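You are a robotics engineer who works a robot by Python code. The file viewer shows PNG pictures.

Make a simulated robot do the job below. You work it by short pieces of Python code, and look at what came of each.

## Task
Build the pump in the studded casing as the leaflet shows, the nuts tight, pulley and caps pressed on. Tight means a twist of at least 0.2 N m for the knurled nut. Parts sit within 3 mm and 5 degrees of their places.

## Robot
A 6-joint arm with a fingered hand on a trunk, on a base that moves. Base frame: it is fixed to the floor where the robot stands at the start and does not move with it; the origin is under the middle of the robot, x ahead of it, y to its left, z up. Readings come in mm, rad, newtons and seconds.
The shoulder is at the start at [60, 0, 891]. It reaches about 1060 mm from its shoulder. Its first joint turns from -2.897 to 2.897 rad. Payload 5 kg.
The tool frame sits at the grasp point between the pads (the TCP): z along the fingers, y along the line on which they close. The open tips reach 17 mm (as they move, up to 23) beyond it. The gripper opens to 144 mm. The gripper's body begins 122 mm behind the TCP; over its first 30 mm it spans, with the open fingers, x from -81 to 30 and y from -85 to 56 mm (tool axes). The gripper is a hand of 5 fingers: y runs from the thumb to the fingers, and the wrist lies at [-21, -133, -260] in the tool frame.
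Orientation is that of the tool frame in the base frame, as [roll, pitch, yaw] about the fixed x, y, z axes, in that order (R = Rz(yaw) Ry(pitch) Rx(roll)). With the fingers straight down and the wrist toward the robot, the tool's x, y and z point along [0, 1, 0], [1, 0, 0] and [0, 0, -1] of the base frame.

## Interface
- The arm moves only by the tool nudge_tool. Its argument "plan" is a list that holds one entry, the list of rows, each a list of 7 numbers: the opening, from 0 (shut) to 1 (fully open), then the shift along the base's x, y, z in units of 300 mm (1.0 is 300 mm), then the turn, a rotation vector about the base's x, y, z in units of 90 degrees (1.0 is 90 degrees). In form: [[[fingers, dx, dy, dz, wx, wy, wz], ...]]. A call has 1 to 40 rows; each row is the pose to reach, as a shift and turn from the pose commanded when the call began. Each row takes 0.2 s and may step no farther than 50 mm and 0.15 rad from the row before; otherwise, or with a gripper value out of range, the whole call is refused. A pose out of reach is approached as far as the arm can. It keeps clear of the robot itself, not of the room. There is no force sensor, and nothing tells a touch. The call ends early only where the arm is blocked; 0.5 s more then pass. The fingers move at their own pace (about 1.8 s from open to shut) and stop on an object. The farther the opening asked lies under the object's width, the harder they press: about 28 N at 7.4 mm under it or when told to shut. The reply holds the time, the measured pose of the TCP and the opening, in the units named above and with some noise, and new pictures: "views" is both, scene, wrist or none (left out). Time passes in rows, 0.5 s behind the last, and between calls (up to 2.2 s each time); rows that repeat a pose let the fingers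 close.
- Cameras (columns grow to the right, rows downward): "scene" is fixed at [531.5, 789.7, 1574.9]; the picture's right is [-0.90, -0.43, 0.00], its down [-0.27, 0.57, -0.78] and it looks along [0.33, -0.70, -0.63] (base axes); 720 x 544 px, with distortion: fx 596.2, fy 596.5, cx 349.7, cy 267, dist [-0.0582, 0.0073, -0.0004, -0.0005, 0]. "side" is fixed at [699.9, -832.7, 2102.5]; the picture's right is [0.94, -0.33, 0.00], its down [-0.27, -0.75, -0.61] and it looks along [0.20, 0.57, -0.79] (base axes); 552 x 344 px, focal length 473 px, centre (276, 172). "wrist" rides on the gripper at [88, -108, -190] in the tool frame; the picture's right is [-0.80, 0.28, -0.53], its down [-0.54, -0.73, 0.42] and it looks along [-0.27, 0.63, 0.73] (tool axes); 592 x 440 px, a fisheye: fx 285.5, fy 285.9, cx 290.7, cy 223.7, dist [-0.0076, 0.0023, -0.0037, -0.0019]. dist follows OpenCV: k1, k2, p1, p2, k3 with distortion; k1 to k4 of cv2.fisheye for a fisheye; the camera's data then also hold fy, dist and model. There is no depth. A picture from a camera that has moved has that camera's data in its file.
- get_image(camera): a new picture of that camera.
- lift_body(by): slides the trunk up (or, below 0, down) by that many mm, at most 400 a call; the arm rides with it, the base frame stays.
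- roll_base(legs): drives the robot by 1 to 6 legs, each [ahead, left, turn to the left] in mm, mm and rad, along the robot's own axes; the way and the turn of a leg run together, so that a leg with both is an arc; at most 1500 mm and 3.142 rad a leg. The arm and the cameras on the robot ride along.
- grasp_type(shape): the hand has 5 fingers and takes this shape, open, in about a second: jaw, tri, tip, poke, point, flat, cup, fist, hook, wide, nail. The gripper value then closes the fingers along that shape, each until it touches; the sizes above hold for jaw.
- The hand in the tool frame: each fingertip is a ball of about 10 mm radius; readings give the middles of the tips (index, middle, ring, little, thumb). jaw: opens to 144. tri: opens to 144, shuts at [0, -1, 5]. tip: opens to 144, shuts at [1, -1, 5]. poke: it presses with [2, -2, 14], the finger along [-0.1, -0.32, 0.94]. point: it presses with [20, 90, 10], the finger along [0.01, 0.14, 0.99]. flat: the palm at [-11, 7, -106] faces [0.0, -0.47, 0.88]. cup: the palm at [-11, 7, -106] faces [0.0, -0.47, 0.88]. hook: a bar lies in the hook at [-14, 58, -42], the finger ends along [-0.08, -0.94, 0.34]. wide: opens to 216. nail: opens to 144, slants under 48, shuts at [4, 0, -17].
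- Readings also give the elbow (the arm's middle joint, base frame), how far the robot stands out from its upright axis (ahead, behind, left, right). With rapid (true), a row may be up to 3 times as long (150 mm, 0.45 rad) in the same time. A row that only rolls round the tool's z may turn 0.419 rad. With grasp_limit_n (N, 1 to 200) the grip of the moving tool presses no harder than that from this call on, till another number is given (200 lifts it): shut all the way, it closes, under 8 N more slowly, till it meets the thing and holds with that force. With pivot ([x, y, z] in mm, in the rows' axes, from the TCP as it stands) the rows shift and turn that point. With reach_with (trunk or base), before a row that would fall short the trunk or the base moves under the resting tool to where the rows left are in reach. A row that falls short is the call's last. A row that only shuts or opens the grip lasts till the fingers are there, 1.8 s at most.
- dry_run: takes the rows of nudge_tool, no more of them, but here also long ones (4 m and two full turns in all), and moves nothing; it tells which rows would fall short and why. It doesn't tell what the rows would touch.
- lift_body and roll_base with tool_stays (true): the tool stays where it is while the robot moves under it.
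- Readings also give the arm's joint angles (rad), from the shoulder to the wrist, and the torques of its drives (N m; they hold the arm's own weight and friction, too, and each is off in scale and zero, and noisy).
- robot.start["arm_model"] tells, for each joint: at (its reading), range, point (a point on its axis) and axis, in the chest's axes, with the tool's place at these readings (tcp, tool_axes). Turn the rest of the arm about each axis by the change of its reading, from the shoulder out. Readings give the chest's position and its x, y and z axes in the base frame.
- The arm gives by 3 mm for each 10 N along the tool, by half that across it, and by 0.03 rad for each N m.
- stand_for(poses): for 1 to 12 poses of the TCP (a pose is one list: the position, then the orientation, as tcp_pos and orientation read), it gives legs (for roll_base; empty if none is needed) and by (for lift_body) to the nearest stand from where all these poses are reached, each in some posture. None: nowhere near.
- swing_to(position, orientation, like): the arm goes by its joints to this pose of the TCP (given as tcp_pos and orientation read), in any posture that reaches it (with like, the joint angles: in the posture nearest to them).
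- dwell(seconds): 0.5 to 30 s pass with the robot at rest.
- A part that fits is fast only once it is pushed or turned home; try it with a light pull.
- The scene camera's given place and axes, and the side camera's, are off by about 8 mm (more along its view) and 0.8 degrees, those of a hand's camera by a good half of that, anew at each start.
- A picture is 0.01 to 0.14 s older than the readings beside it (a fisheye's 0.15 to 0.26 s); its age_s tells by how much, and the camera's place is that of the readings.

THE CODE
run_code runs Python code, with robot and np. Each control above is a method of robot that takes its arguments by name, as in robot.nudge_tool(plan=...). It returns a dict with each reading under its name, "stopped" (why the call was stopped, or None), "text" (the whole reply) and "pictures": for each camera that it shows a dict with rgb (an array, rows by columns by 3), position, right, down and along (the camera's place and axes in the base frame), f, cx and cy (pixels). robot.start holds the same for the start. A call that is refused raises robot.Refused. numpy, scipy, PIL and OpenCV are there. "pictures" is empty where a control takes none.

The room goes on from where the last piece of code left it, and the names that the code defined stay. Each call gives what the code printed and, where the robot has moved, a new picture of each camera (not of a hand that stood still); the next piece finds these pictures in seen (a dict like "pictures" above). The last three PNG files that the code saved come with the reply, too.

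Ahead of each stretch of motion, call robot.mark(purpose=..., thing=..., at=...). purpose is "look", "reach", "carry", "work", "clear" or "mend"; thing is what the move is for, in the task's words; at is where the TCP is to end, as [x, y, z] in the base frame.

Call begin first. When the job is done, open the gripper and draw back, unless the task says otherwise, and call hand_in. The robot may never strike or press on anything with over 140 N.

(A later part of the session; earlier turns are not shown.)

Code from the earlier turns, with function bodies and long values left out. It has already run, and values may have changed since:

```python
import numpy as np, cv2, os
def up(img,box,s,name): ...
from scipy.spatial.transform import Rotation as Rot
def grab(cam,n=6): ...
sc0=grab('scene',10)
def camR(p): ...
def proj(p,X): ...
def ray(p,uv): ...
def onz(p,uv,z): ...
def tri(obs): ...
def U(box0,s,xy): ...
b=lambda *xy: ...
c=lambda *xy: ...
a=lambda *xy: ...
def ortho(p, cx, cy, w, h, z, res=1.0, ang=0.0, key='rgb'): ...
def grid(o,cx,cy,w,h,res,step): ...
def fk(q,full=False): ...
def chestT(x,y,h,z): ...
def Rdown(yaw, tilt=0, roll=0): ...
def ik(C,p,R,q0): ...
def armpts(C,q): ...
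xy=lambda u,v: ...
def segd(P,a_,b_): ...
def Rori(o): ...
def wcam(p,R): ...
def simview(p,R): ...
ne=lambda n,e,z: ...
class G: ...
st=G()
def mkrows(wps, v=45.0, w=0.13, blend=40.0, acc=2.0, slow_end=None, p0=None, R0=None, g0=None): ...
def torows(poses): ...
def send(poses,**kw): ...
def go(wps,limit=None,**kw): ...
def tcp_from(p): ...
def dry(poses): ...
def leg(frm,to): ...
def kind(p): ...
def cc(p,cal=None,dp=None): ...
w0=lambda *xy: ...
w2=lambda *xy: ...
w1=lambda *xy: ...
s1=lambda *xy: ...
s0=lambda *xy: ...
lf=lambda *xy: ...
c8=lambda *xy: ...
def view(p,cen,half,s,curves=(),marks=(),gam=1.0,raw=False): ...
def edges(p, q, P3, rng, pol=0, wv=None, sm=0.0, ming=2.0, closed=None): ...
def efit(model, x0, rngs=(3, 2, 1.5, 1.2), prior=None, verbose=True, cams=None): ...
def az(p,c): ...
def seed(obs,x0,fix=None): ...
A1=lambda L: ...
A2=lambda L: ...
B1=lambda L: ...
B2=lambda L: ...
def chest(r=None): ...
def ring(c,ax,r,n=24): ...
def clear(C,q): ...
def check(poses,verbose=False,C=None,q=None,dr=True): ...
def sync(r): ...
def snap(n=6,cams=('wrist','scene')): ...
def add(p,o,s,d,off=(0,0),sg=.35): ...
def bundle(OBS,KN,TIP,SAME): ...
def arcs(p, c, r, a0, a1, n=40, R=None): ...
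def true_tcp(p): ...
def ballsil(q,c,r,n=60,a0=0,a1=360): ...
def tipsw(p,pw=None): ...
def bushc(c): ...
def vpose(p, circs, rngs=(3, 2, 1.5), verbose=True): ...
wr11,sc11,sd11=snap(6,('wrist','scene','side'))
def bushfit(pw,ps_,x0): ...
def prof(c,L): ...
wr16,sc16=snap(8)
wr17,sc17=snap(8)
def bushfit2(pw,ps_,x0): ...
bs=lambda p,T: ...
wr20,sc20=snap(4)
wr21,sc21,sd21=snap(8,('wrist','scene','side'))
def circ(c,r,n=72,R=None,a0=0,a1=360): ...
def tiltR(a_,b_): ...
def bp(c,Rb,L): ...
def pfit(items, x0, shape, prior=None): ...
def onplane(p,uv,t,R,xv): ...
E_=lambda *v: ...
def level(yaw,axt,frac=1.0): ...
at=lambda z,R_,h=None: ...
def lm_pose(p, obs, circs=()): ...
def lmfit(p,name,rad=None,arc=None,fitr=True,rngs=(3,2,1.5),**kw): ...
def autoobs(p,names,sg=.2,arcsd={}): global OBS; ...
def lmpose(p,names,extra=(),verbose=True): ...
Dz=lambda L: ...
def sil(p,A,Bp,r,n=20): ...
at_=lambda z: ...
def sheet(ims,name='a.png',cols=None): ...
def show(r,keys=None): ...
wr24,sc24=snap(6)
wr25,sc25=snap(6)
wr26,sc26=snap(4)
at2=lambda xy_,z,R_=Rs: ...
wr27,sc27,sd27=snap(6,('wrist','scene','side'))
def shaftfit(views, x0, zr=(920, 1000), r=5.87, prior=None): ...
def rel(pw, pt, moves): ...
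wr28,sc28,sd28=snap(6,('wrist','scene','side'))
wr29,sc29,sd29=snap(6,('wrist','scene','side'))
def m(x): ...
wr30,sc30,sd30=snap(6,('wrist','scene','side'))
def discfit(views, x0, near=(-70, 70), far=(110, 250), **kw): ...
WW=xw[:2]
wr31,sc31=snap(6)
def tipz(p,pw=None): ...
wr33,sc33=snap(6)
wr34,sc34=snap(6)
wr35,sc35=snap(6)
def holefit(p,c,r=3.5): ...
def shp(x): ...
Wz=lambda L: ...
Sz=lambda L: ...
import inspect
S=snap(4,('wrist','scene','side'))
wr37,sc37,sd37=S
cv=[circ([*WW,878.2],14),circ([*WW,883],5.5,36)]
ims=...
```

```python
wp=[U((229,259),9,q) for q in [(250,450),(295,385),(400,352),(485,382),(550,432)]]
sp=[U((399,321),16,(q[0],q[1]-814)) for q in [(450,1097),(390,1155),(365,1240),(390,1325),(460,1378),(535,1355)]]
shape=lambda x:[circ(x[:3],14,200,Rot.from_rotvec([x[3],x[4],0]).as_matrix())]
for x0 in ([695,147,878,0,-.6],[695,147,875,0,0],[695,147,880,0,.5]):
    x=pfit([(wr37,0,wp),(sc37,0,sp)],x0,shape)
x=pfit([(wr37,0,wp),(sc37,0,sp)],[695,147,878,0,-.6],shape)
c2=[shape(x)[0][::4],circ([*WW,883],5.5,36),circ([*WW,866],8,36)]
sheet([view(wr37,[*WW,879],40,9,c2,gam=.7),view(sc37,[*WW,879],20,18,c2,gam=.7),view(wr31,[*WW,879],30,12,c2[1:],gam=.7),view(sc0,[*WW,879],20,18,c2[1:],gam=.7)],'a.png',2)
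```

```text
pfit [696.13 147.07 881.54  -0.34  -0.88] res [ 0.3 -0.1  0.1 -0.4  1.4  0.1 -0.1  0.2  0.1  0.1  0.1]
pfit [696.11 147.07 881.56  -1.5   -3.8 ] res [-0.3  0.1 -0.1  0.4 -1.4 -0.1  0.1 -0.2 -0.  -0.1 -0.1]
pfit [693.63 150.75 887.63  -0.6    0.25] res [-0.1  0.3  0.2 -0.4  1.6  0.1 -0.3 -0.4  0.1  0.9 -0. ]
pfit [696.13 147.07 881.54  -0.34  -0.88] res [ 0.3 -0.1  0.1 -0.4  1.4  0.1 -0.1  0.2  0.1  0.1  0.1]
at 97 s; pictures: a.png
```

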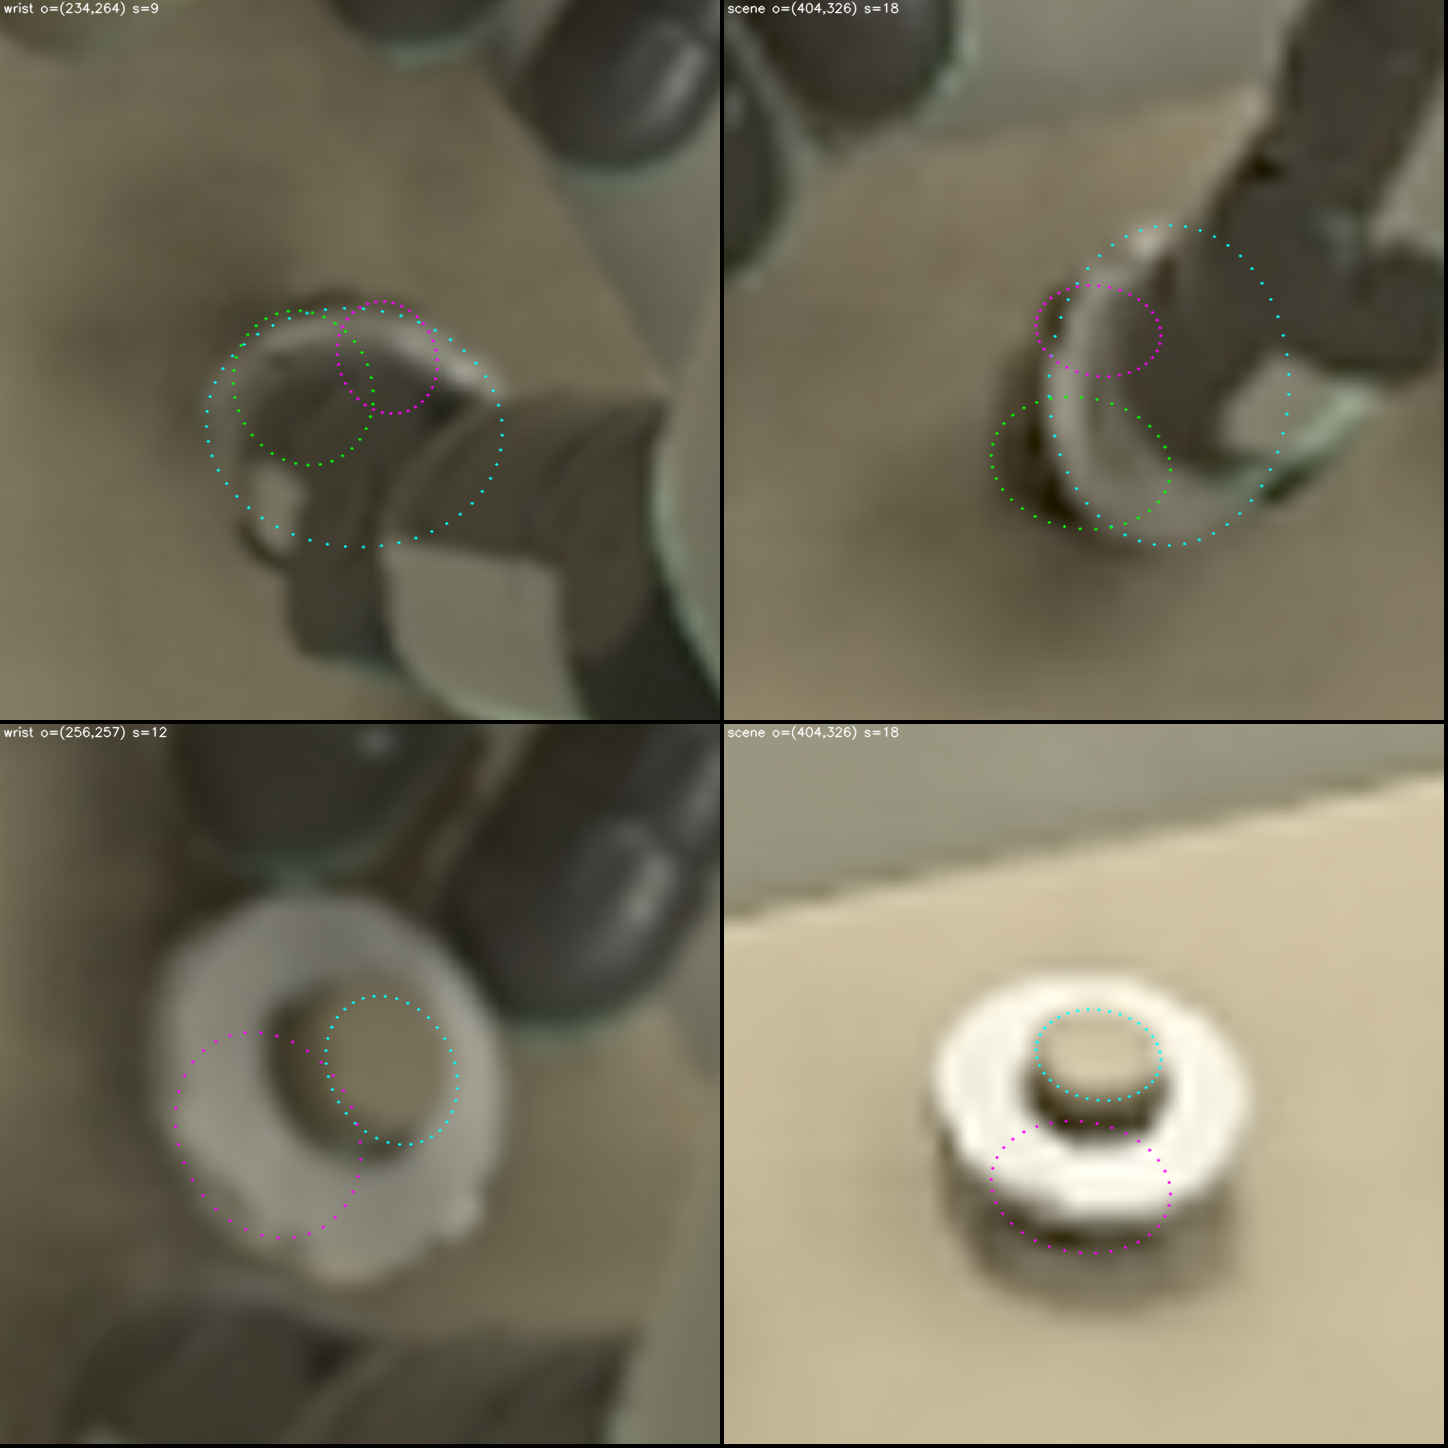

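```python
for k in range(8,24):
    p=globals().get(f'wr{k}')
    if p is None or 'rd' not in p: continue
    ft=np.array(p['rd']['fingertips']); print(k,p['rd']['tcp_pos'],p['rd']['finger_gap'],ft[0],ft[4], round(np.degrees(np.arctan2(p['cmd'][1][1,1],p['cmd'][1][0,1])),1) if 'cmd' in p else None)
print(st.last['text'])
```

```text
8 [1198.5, 5.4, 883.0] 27.4 [12.1 23.5  6. ] [  0.1 -25.1   4.7] -55.0
9 [1199.8, 5.2, 885.7] 13.5 [12.1 18.5  6.6] [  0.1 -18.9   5.2] -55.0
10 [1197.8, 4.8, 894.1] 13.3 [12.6 12.8  3. ] [ 1.3 -6.8  2.2] -55.0
11 [1198.2, 5.7, 924.8] 35.3 [  2.8  27.3 -15.1] [  2.9 -29.2 -18.1] -55.0
12 [1195.9, 2.9, 862.8] 28.3 [  3.1  24.9 -15.3] [  3.1 -25.7 -18.8] -55.0
13 [1197.8, 1.3, 861.7] 28.6 [  2.4  23.9 -16. ] [  3.1 -25.7 -18.8] -55.0
14 [1197.8, 1.5, 859.9] 20.3 [  3.8  18.9 -17. ] [  2.6 -21.1 -18.2] -55.0
15 [1199.0, 3.1, 871.9] 14.7 [  4.5  16.3 -16.8] [  2.6 -17.4 -18.3] -55.0
16 [1199.0, 2.8, 872.3] 0.1 [  6.2   6.7 -15.8] [  3.5 -10.1 -17.8] -55.0
17 [1199.0, 2.0, 873.7] 27.4 [  2.7  24.6 -15.9] [  2.3 -24.9 -17. ] -55.0
18 [1196.0, 7.3, 862.6] 17.3 [  3.5  18.1 -16.7] [  3.3 -19.5 -18.8] -55.0
19 [1197.6, 8.3, 865.0] 16.8 [  3.5  18.1 -16.7] [  3.3 -19.5 -18.8] -55.0
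20 [1195.7, 6.5, 873.6] 17.1 [  3.5  18.1 -16.7] [  3.3 -19.5 -18.8] -55.0
21 [851.5, 20.5, 1025.4] 15.8 [  5.2  16.5 -16.4] [  3.3 -19.5 -18.8] 22.0
22 [853.5, 20.7, 955.4] 14.7 [  3.2  16.8 -15.8] [  4.1 -19.6 -16.8] -2.8
23 [849.9, 21.7, 955.4] 24.9 [  3.1  22.1 -16.4] [  4.3 -25.4 -16.8] -2.4
time: 96.8
tcp_pos: [714.9, 145.1, 896.3]
orientation: [-3.121, 0.002, 1.308]
finger_gap: 29.7
shape: tri
fingertips: [[12.9, 23.9, 5.9], [-12.8, 24.9, 6.4], [-36.4, -10.0, -79.6], [-51.9, -11.1, -88.2], [0.6, -26.5, 4.1]]
joint angles: [-1.333, 0.707, 0.0, 1.653, -1.04, 1.292, 1.916]
joint torques: [0.29, -20.41, -0.87, -14.86, -1.5, 0.33, 0.07]
elbow: [597.4, -159.2, 1425.0]
joints allow a turn about the tool's z of: [2.094, -1.396]
trunk travel left (down, up): [-590.0, 0.0]
robot x, y, heading: [543.7, -433.9, 0.265]
stands out: [385.0, 319.0, 672.0, 319.0]
chest position: [544.2, -432.8, 1180.1]
chest axes: [[0.9654, 0.2608, -0.0001], [-0.2608, 0.9654, -0.0022], [-0.0005, 0.0021, 1.0]]
at 97 s; pictures: none, as the robot has not moved
```

```python
ims=[]
for w_ in [wr11,wr16,wr17,wr20]:
    T=tipsw(w_); m=(T[0]+T[4])/2
    ims+=[view(w_,m,45,5,marks=[T[4],T[0]],gam=.6)]
for w_,s_ in [(wr11,sc11),(wr16,sc16),(wr17,sc17),(wr20,sc20)]:
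    T=tipsw(w_); m=(T[0]+T[4])/2
    ims+=[view(s_,m,25,9,marks=[T[4],T[0]],gam=.6)]
for w_,s_ in [(wr21,sc21),(wr21,sd21),(wr11,sd11)]:
    T=tipsw(w_); m=(T[0]+T[4])/2
    ims+=[view(s_,m,25,9,marks=[T[4],T[0]],gam=.6)]
T=tipsw(wr21); m=(T[0]+T[4])/2
ims+=[view(wr21,m,45,5,marks=[T[4],T[0]],gam=.6)]
sheet(ims,'a.png',4)
```

```text
at 97 s; pictures: a.png
```

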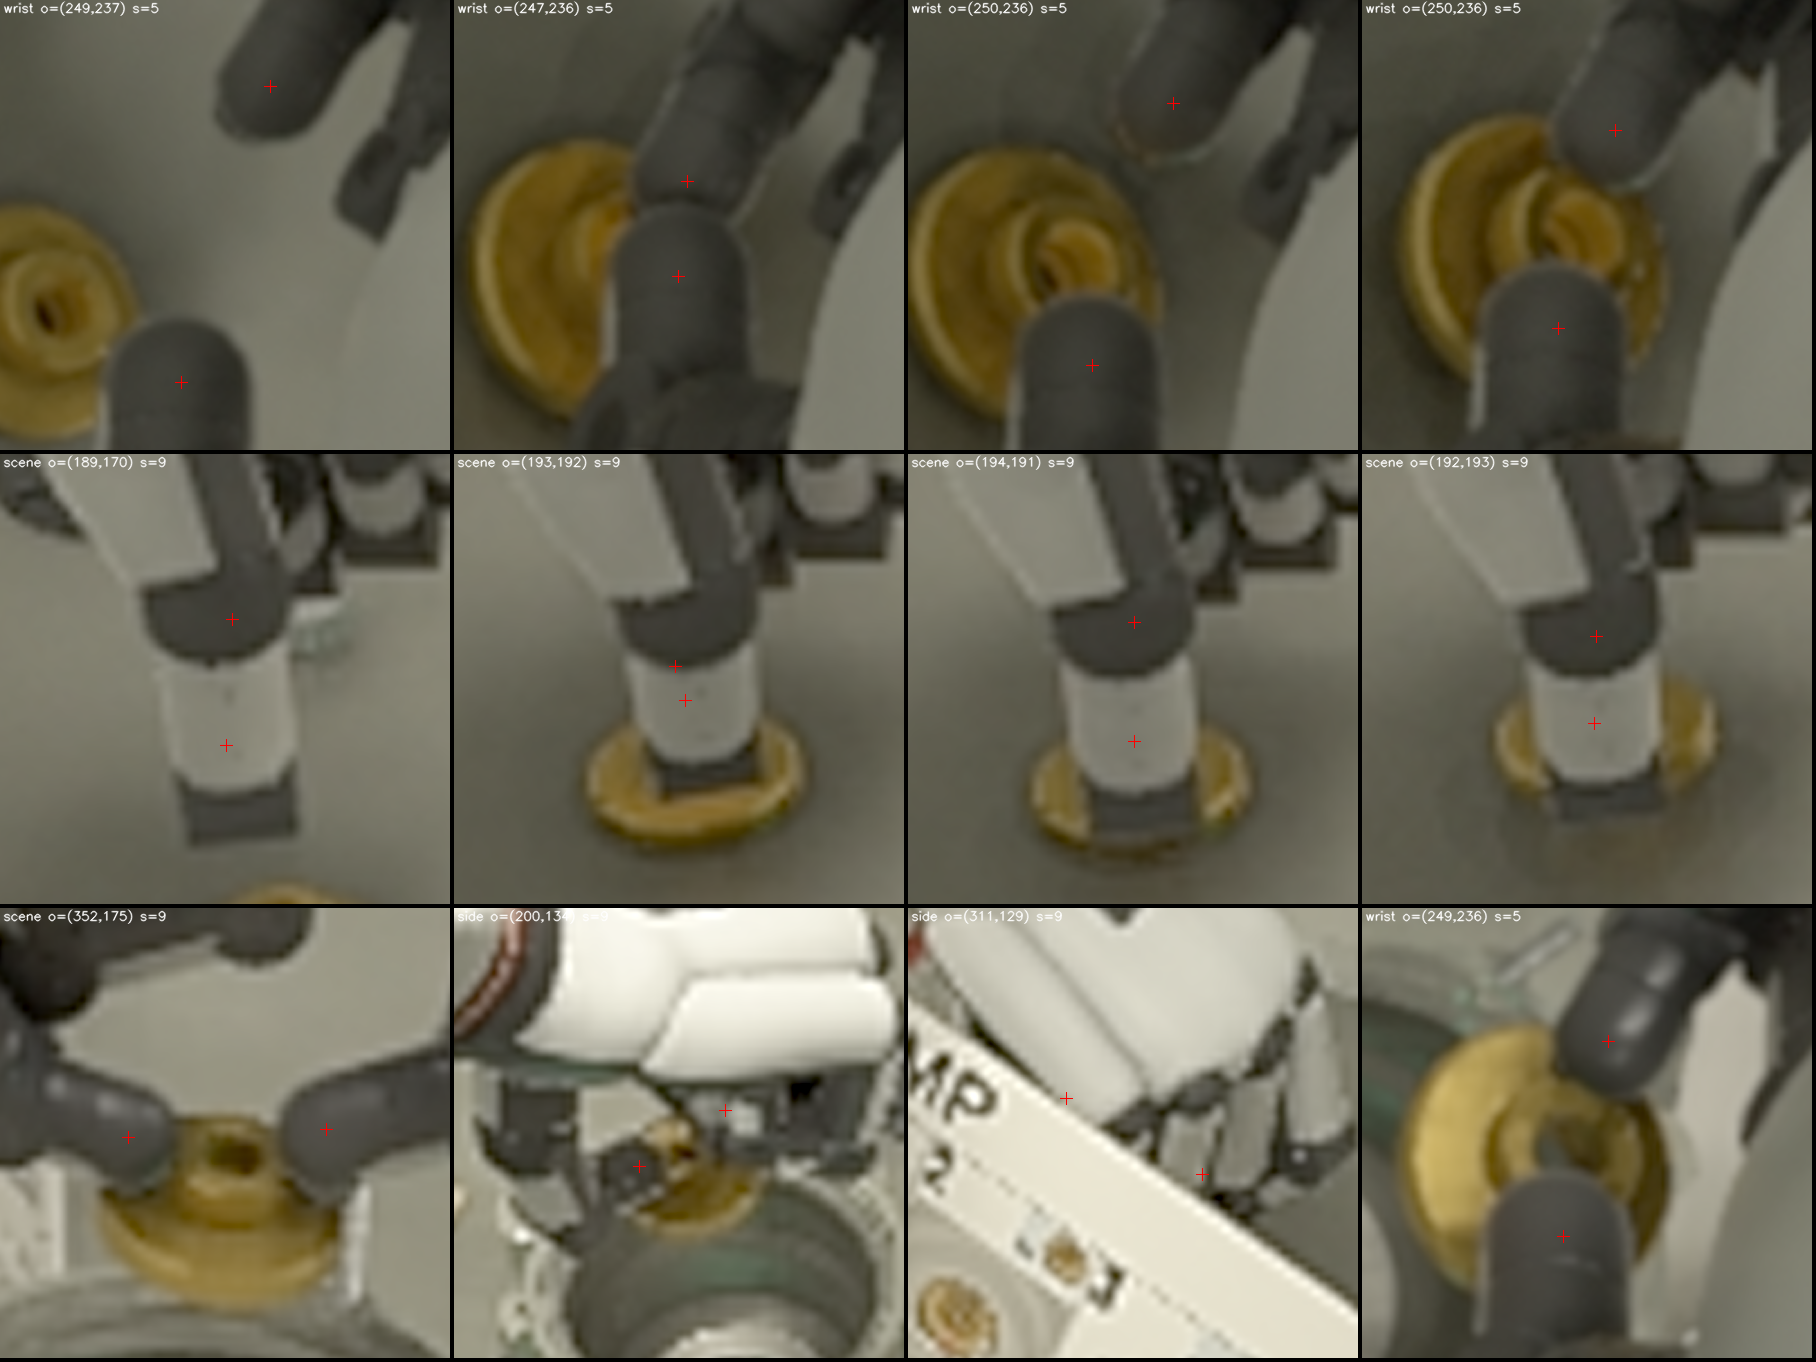

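```python
tg=st.p+[-12,4,26]
robot.mark(purpose='mend',thing='white washer',at=tg.round(0).tolist())
ps=mkrows([(st.p+[-4,1.5,6],None,None),(tg,Rdown(-2),None)],v=12,blend=4)
ps+=[ps[-1]]
r=send(ps)
wr38,sc38,sd38=snap(6,('wrist','scene','side'))
x_=np.array([696.13,147.07,881.54,-.34,-.88]); c2=[shape(x_)[0][::4],circ([*WW,883],5.5,36)]
sheet([view(wr38,[*WW,879],35,12,gam=.8),view(sc38,[*WW,879],20,21,gam=.8),view(wr38,[*WW,879],35,12,c2,gam=.8),view(sd38,[*WW,879],20,21,c2,gam=.8)],'a.png',2)
```

```text
t 98.7 tcp [701.9, 149.1, 922.2] yaw -2.1 gap 26.3 q [-1.37  0.61  1.75 -1.11  1.19  1.84] tq [ -0.1 -19.7 -15.6  -1.4   0.3   0. ] chest 1180.1 tips [12.9, 23.9, 5.9] [-12.8, 24.9, 6.4] [-0.3, -24.7, 4.8]
  rows 6 err [-0.1 -0.2  1. ] [-0.002  0.002 -0.002]
  cam-tcp err [-0.17  0.    1.12] [-0.001  0.002  0.001]
at 99 s; pictures: scene, wrist, side, a.png
```

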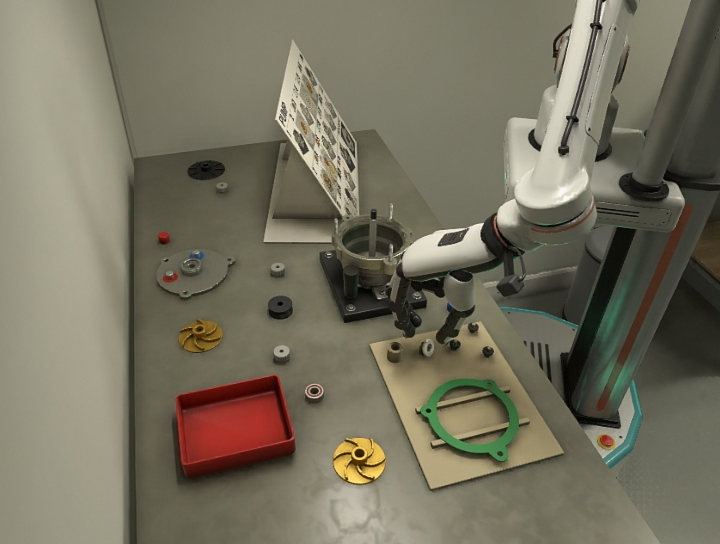

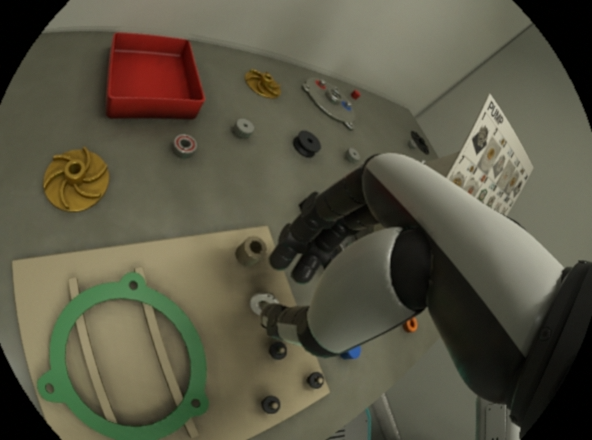

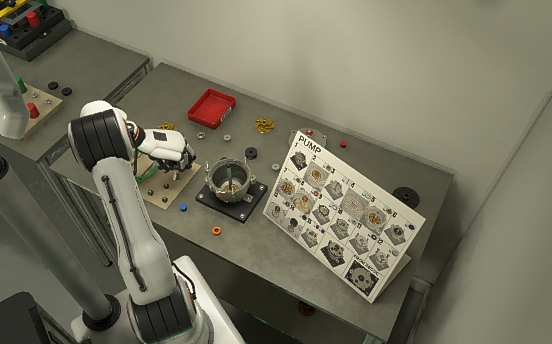

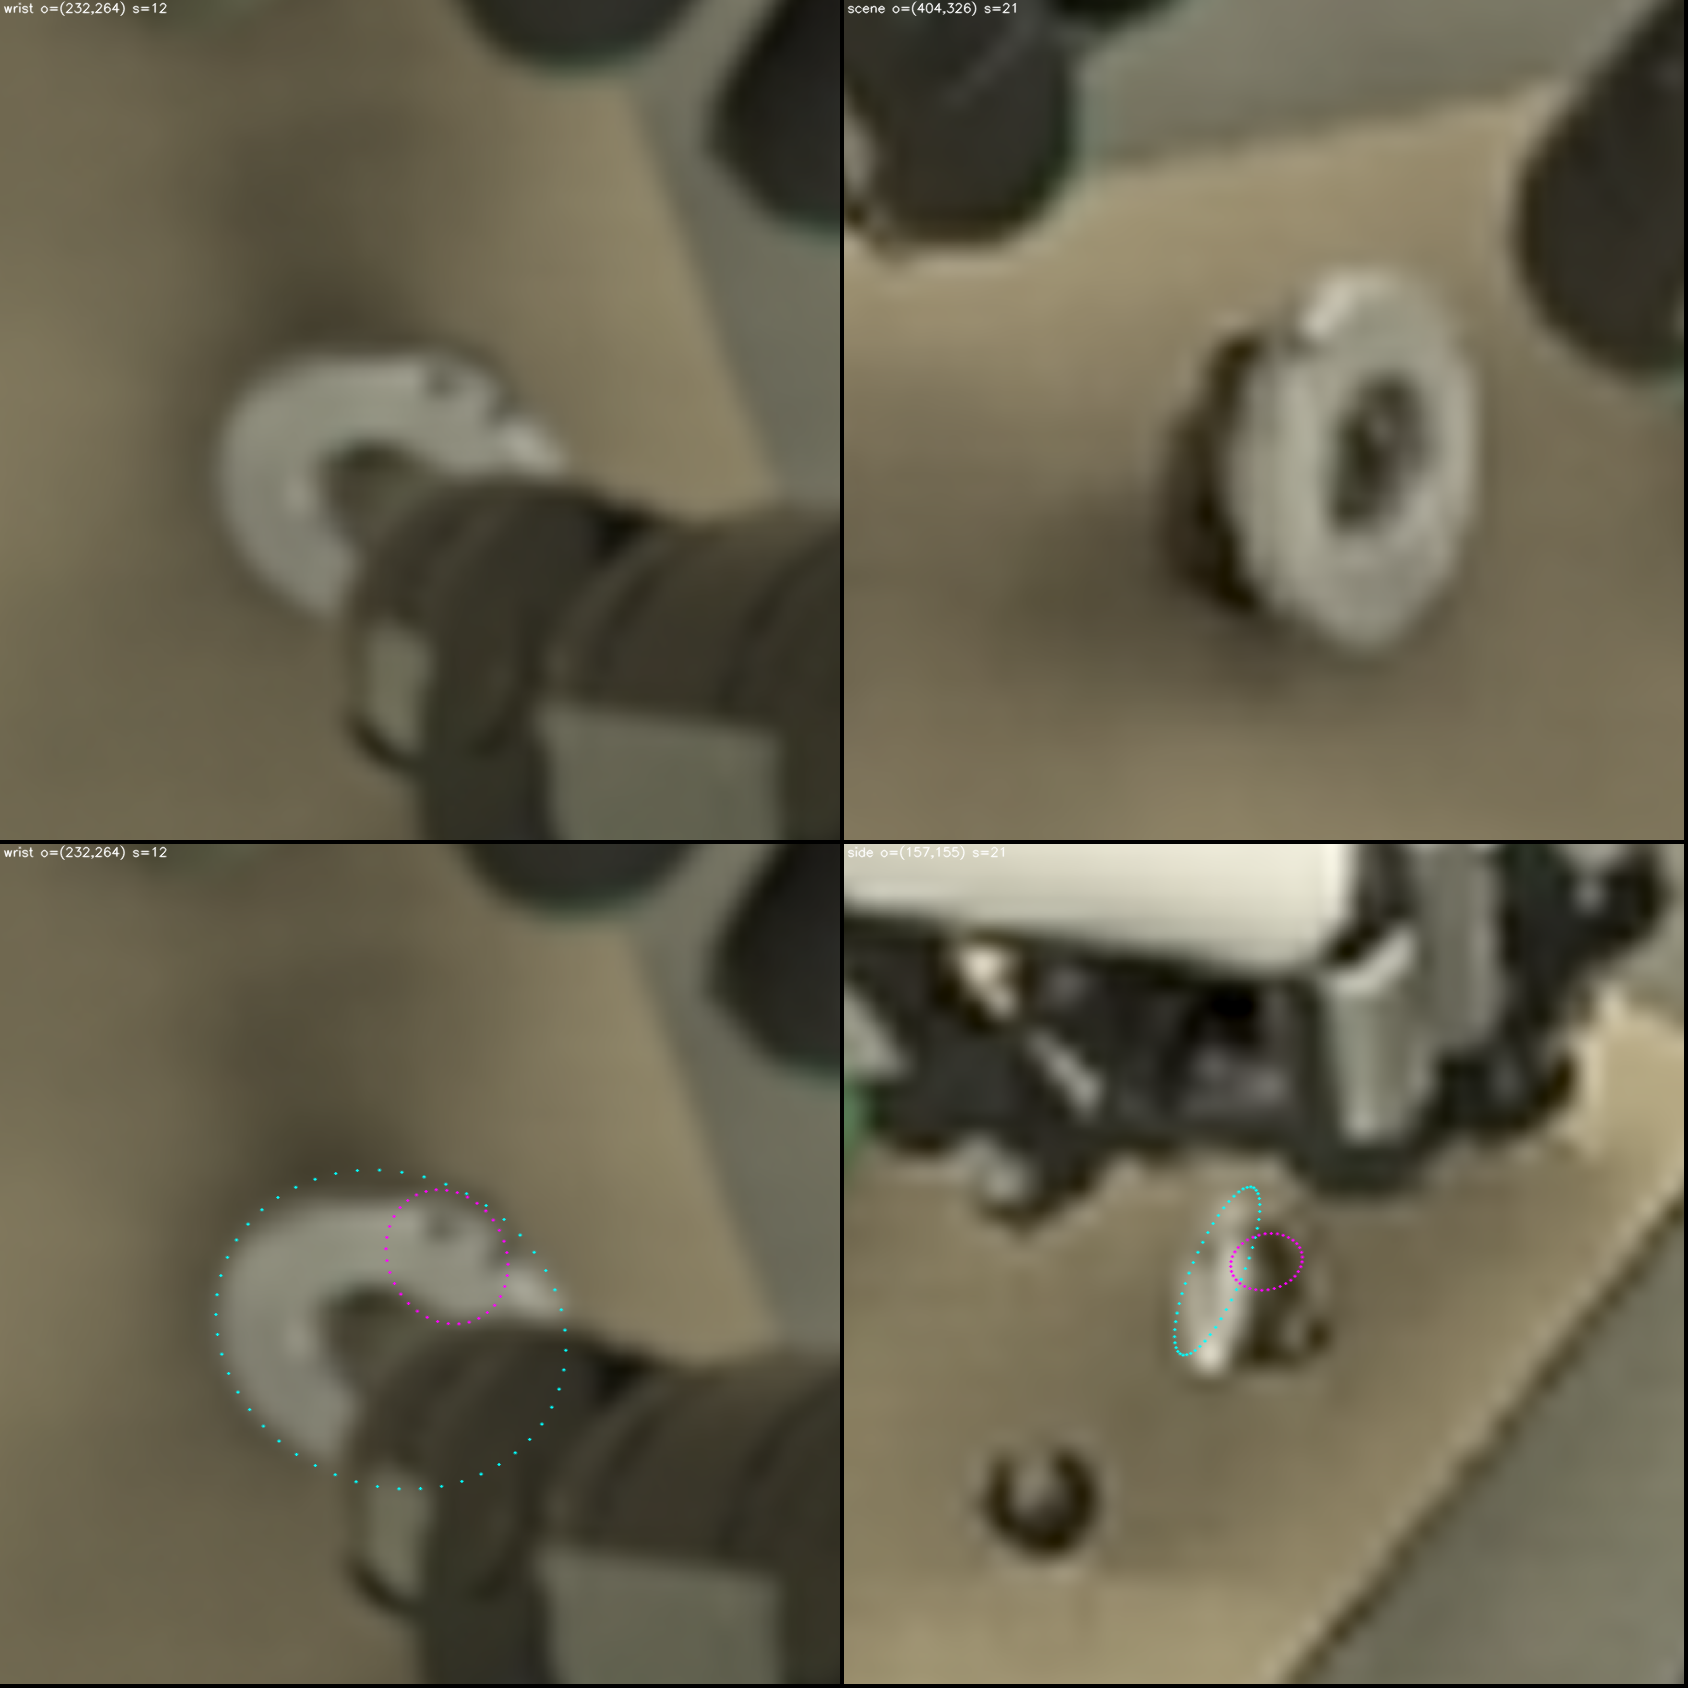

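```python
lmpose(wr38,['nutA','nutB','pulley','bear'])
sheet([view(wr31,[*WW,879],22,18,gam=1.0),view(wr35,[*WW,879],22,18,gam=1.0),view(sc35,[*WW,879],13,30,gam=1.0),view(sc38,[*WW,879],13,30,gam=1.0)],'a.png',2)
ims=[]
for p in (wr24,wr25,wr26,wr27,wr28,wr29,wr30,wr21):
    ims.append(view(p,[*WW,879],20,11,gam=1.2))
sheet(ims,'b.png',4)
```

```text
dp [ 0.58 -0.5  -0.05 -0.41 -0.24  0.53] res [-0.1 -0.  -0.   0.  -0.  -0.2  0.3  0.1] true-cmd [ 0.41 -0.49  1.08]
at 99 s; pictures: a.png, b.png
```

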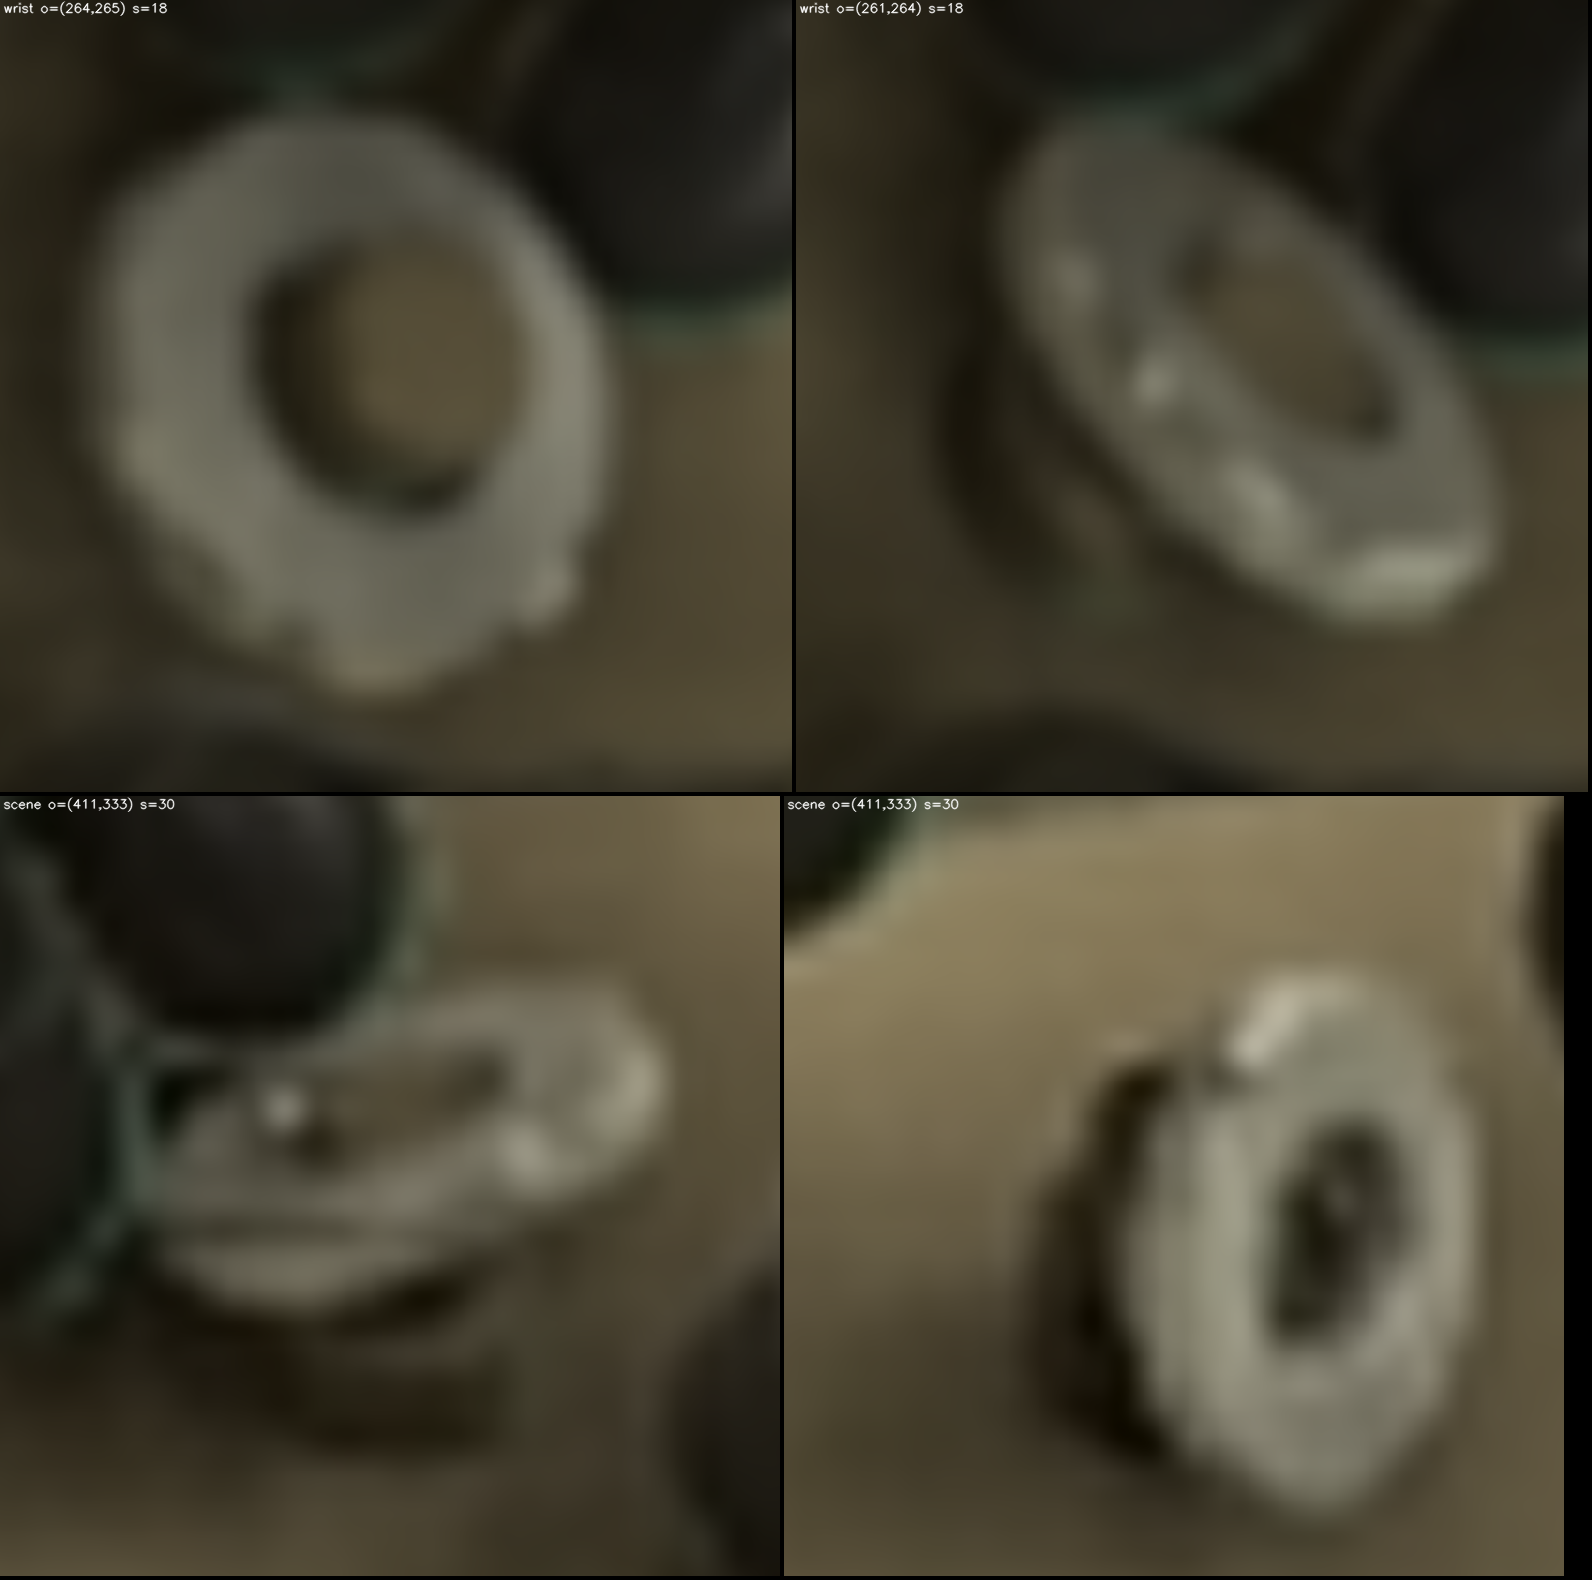

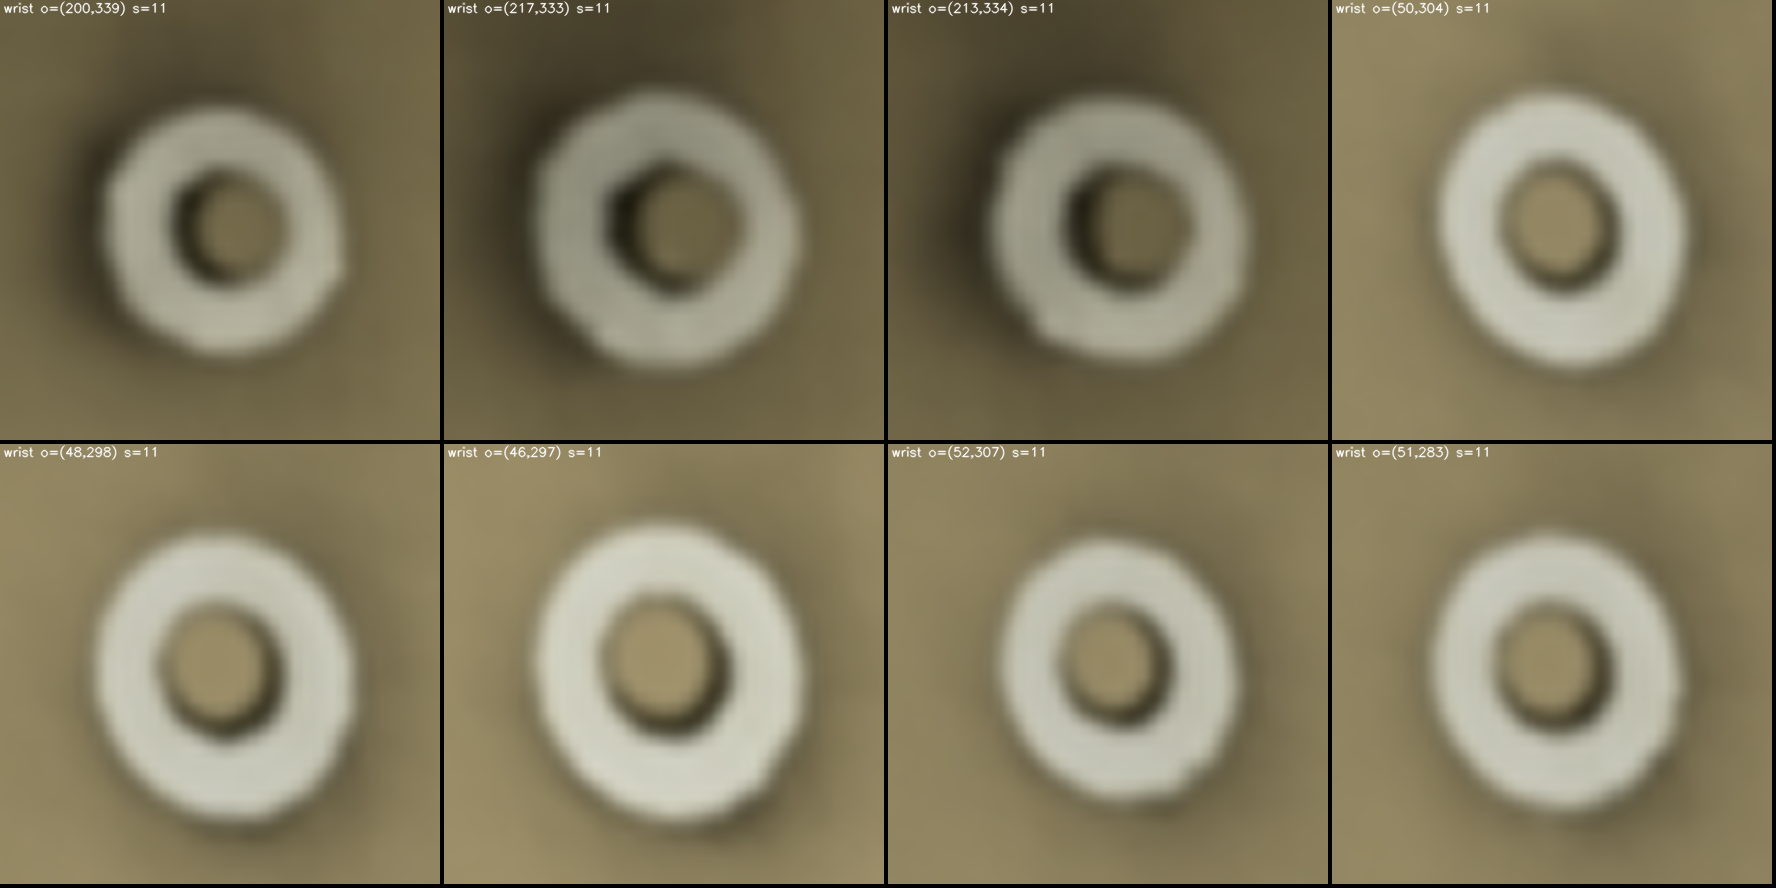

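```python
def wshape(x):
    R=Rot.from_rotvec([x[3],x[4],0]).as_matrix(); n=R[:,2]
    return [circ(x[:3]+n*x[5]/2,14,200,R),circ(x[:3]-n*x[5]/2,14,200,R),circ(x[:3]+n*x[5]/2,6.5,200,R)]
us=lambda L:[U((411,333),30,(q[0]-784,q[1]-796)) for q in L]; uw=lambda L:[U((232,264),12,q) for q in L]
items=[(sc38,0,us([(1478,1250),(1440,1050),(1420,1440),(1350,975),(1340,1510)])),(sc38,1,us([(1120,1270),(1155,1110),(1160,1410)])),(sc38,2,us([(1355,1122),(1300,1355),(1268,1270)])),
       (wr38,0,uw([(215,470),(250,570),(330,615),(565,470)])),(wr38,1,uw([(260,375),(370,352),(470,362)])),(wr38,2,uw([(375,443)]))]
xw=pfit(items,[696.5,147,879,-.34,-.88,3.5],wshape)
Rw_=Rot.from_rotvec([xw[3],xw[4],0]).as_matrix(); nW=Rw_[:,2]; print(nW,np.degrees(np.arccos(nW[2])),np.degrees(np.arctan2(nW[1],nW[0])),'low',wshape(xw)[1][:,2].min())
c2=[c[::4] for c in wshape(xw)]
sheet([view(wr38,xw[:3],22,14,c2,gam=.8),view(sc38,xw[:3],14,22,c2,gam=.8),view(sd38,xw[:3],11,28,c2,gam=.8)],'a.png',3)
```

```text
pfit [697.48 145.22 878.95  -0.12  -1.08   3.11] res [ 0.3  0.2  0.2 -0.2  0.5  0.3 -0.3  0.1 -0.1  0.2 -0.3 -0.1 -0.  -0.5  0.8  0.3 -0.7  0.2  0. ]
[-0.88   0.096  0.465] 62.29363496972068 173.77260360007023 low 865.8278695110989
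at 99 s; pictures: a.png
```

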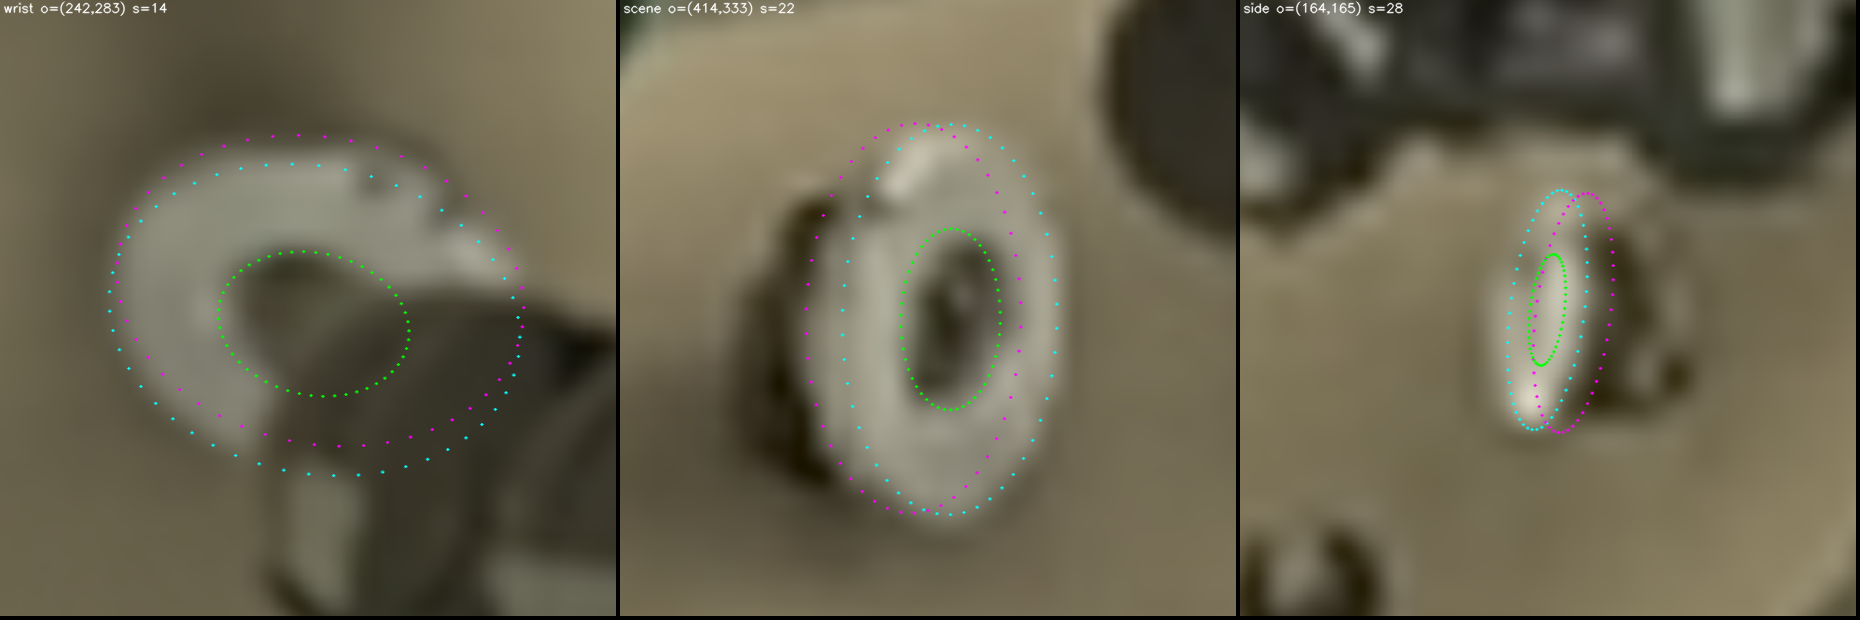

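```python
def tooloverlay(w_,pts): t,R=true_tcp(w_); return np.array(pts)@R.T+t
ims=[]
for w_,s_ in [(wr11,sc11),(wr17,sc17),(wr21,sc21)]:
    T=tipsw(w_); ft=np.array(w_['rd']['fingertips']); t,R=true_tcp(w_)
    cvs=[]
    for k,sg,dep in ((4,1,12.3),(0,-1,9.7)):
        cvs.append(tooloverlay(w_,[ft[k]+[x,sg*2,dep] for x in np.linspace(-10,10,11)]))
    cvs+= [ballsil(cc(s_),T[4],9.6) if False else circ(T[4],9.6,24,camR(cc(s_)).T), circ(T[0],8.5,24,camR(cc(s_)).T)]
    ims.append(view(s_,(T[0]+T[4])/2,22,14,cvs,gam=.7))
sheet(ims,'a.png',3)
```

```text
at 99 s; pictures: a.png
```

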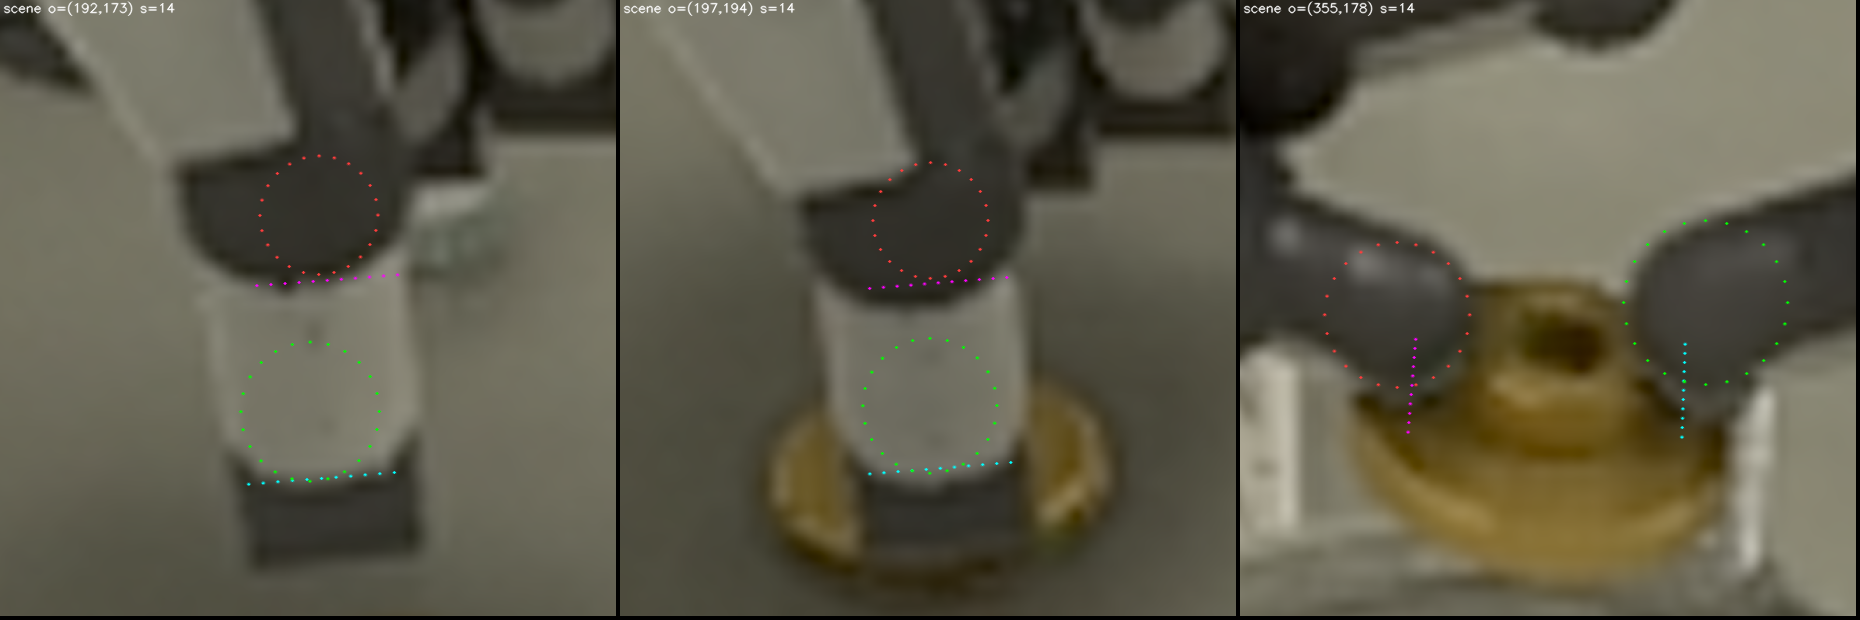

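```python
yawW=np.degrees(np.arctan2(nW[1],nW[0]))-90
Rg=Rdown(yawW,0,-40); print(yawW,Rg.T@nW)
upW=np.array([0,0,1.])-nW*nW[2]; upW/=np.linalg.norm(upW)
cW=xw[:3]+1.3*upW
tgt=cW-Rg@[1,-0.5,5.2]-[.5,-.3,.9]
hov=tgt+np.array([-8,1,24.])
ps=mkrows([(hov,Rg,34)],g0=144)
q=check(ps+mkrows([(tgt,Rg,34)],p0=hov,R0=Rg,g0=34,v=8),verbose=True)
```

```text
83.77260360007023 [ 0.379  0.    -0.925]
    [702. 149. 921.] [-1.37  0.61  1.75 -1.12  1.19  1.84] 0.0 (395, 252, 384)
    [701. 149. 920.] [-1.39  0.62  1.76 -1.17  1.18  1.79] 0.0 (398, 254, 383)
    [700. 149. 919.] [-1.4   0.62  1.78 -1.22  1.17  1.74] 0.0 (401, 257, 383)
    [699. 149. 918.] [-1.42  0.62  1.8  -1.28  1.15  1.69] 0.0 (404, 260, 383)
    [697. 149. 917.] [-1.43  0.62  1.82 -1.34  1.13  1.64] 0.0 (406, 264, 383)
    [696. 149. 916.] [-1.44  0.61  1.84 -1.4   1.11  1.6 ] 0.0 (407, 268, 384)
    [695. 148. 915.] [-1.46  0.61  1.87 -1.46  1.08  1.55] 0.0 (408, 272, 385)
    [694. 148. 914.] [-1.46  0.61  1.89 -1.52  1.06  1.51] 0.0 (408, 277, 387)
    [693. 148. 913.] [-1.47  0.6   1.92 -1.58  1.03  1.48] 0.0 (407, 281, 389)
    [692. 148. 912.] [-1.48  0.59  1.95 -1.64  0.99  1.44] 0.0 (406, 286, 392)
    [691. 148. 911.] [-1.48  0.59  1.98 -1.7   0.96  1.41] 0.0 (404, 290, 396)
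    [689. 148. 910.] [-1.49  0.58  2.01 -1.77  0.92  1.37] 0.0 (401, 295, 400)
    [688. 147. 909.] [-1.48  0.57  2.04 -1.84  0.89  1.34] 0.0 (398, 294, 405)
    [687. 147. 908.] [-1.48  0.56  2.06 -1.89  0.86  1.32] 0.0 (396, 293, 409)
    [687. 147. 908.] [-1.48  0.56  2.07 -1.91  0.85  1.31] 0.0 (395, 292, 410)
    [688. 147. 906.] [-1.48  0.56  2.07 -1.92  0.85  1.31] 0.0 (394, 292, 410)
    [689. 147. 902.] [-1.48  0.57  2.07 -1.93  0.85  1.33] 0.0 (391, 290, 409)
    [691. 147. 896.] [-1.47  0.58  2.07 -1.95  0.85  1.35] 0.0 (387, 288, 408)
    [693. 146. 890.] [-1.47  0.6   2.07 -1.97  0.85  1.37] 0.0 (383, 286, 406)
    [695. 146. 885.] [-1.47  0.61  2.07 -1.98  0.85  1.38] 0.0 (380, 284, 405)
    [695. 146. 884.] [-1.47  0.61  2.07 -1.98  0.85  1.39] 0.0 (379, 283, 405)
n 21 min clear [379 252 383] max dq 0.07 min|q6| 0.85 q end [-1.47  0.61  0.    2.07 -1.98  0.85  1.39]
every row is in reach
at 99 s; pictures: scene, wrist, side
```

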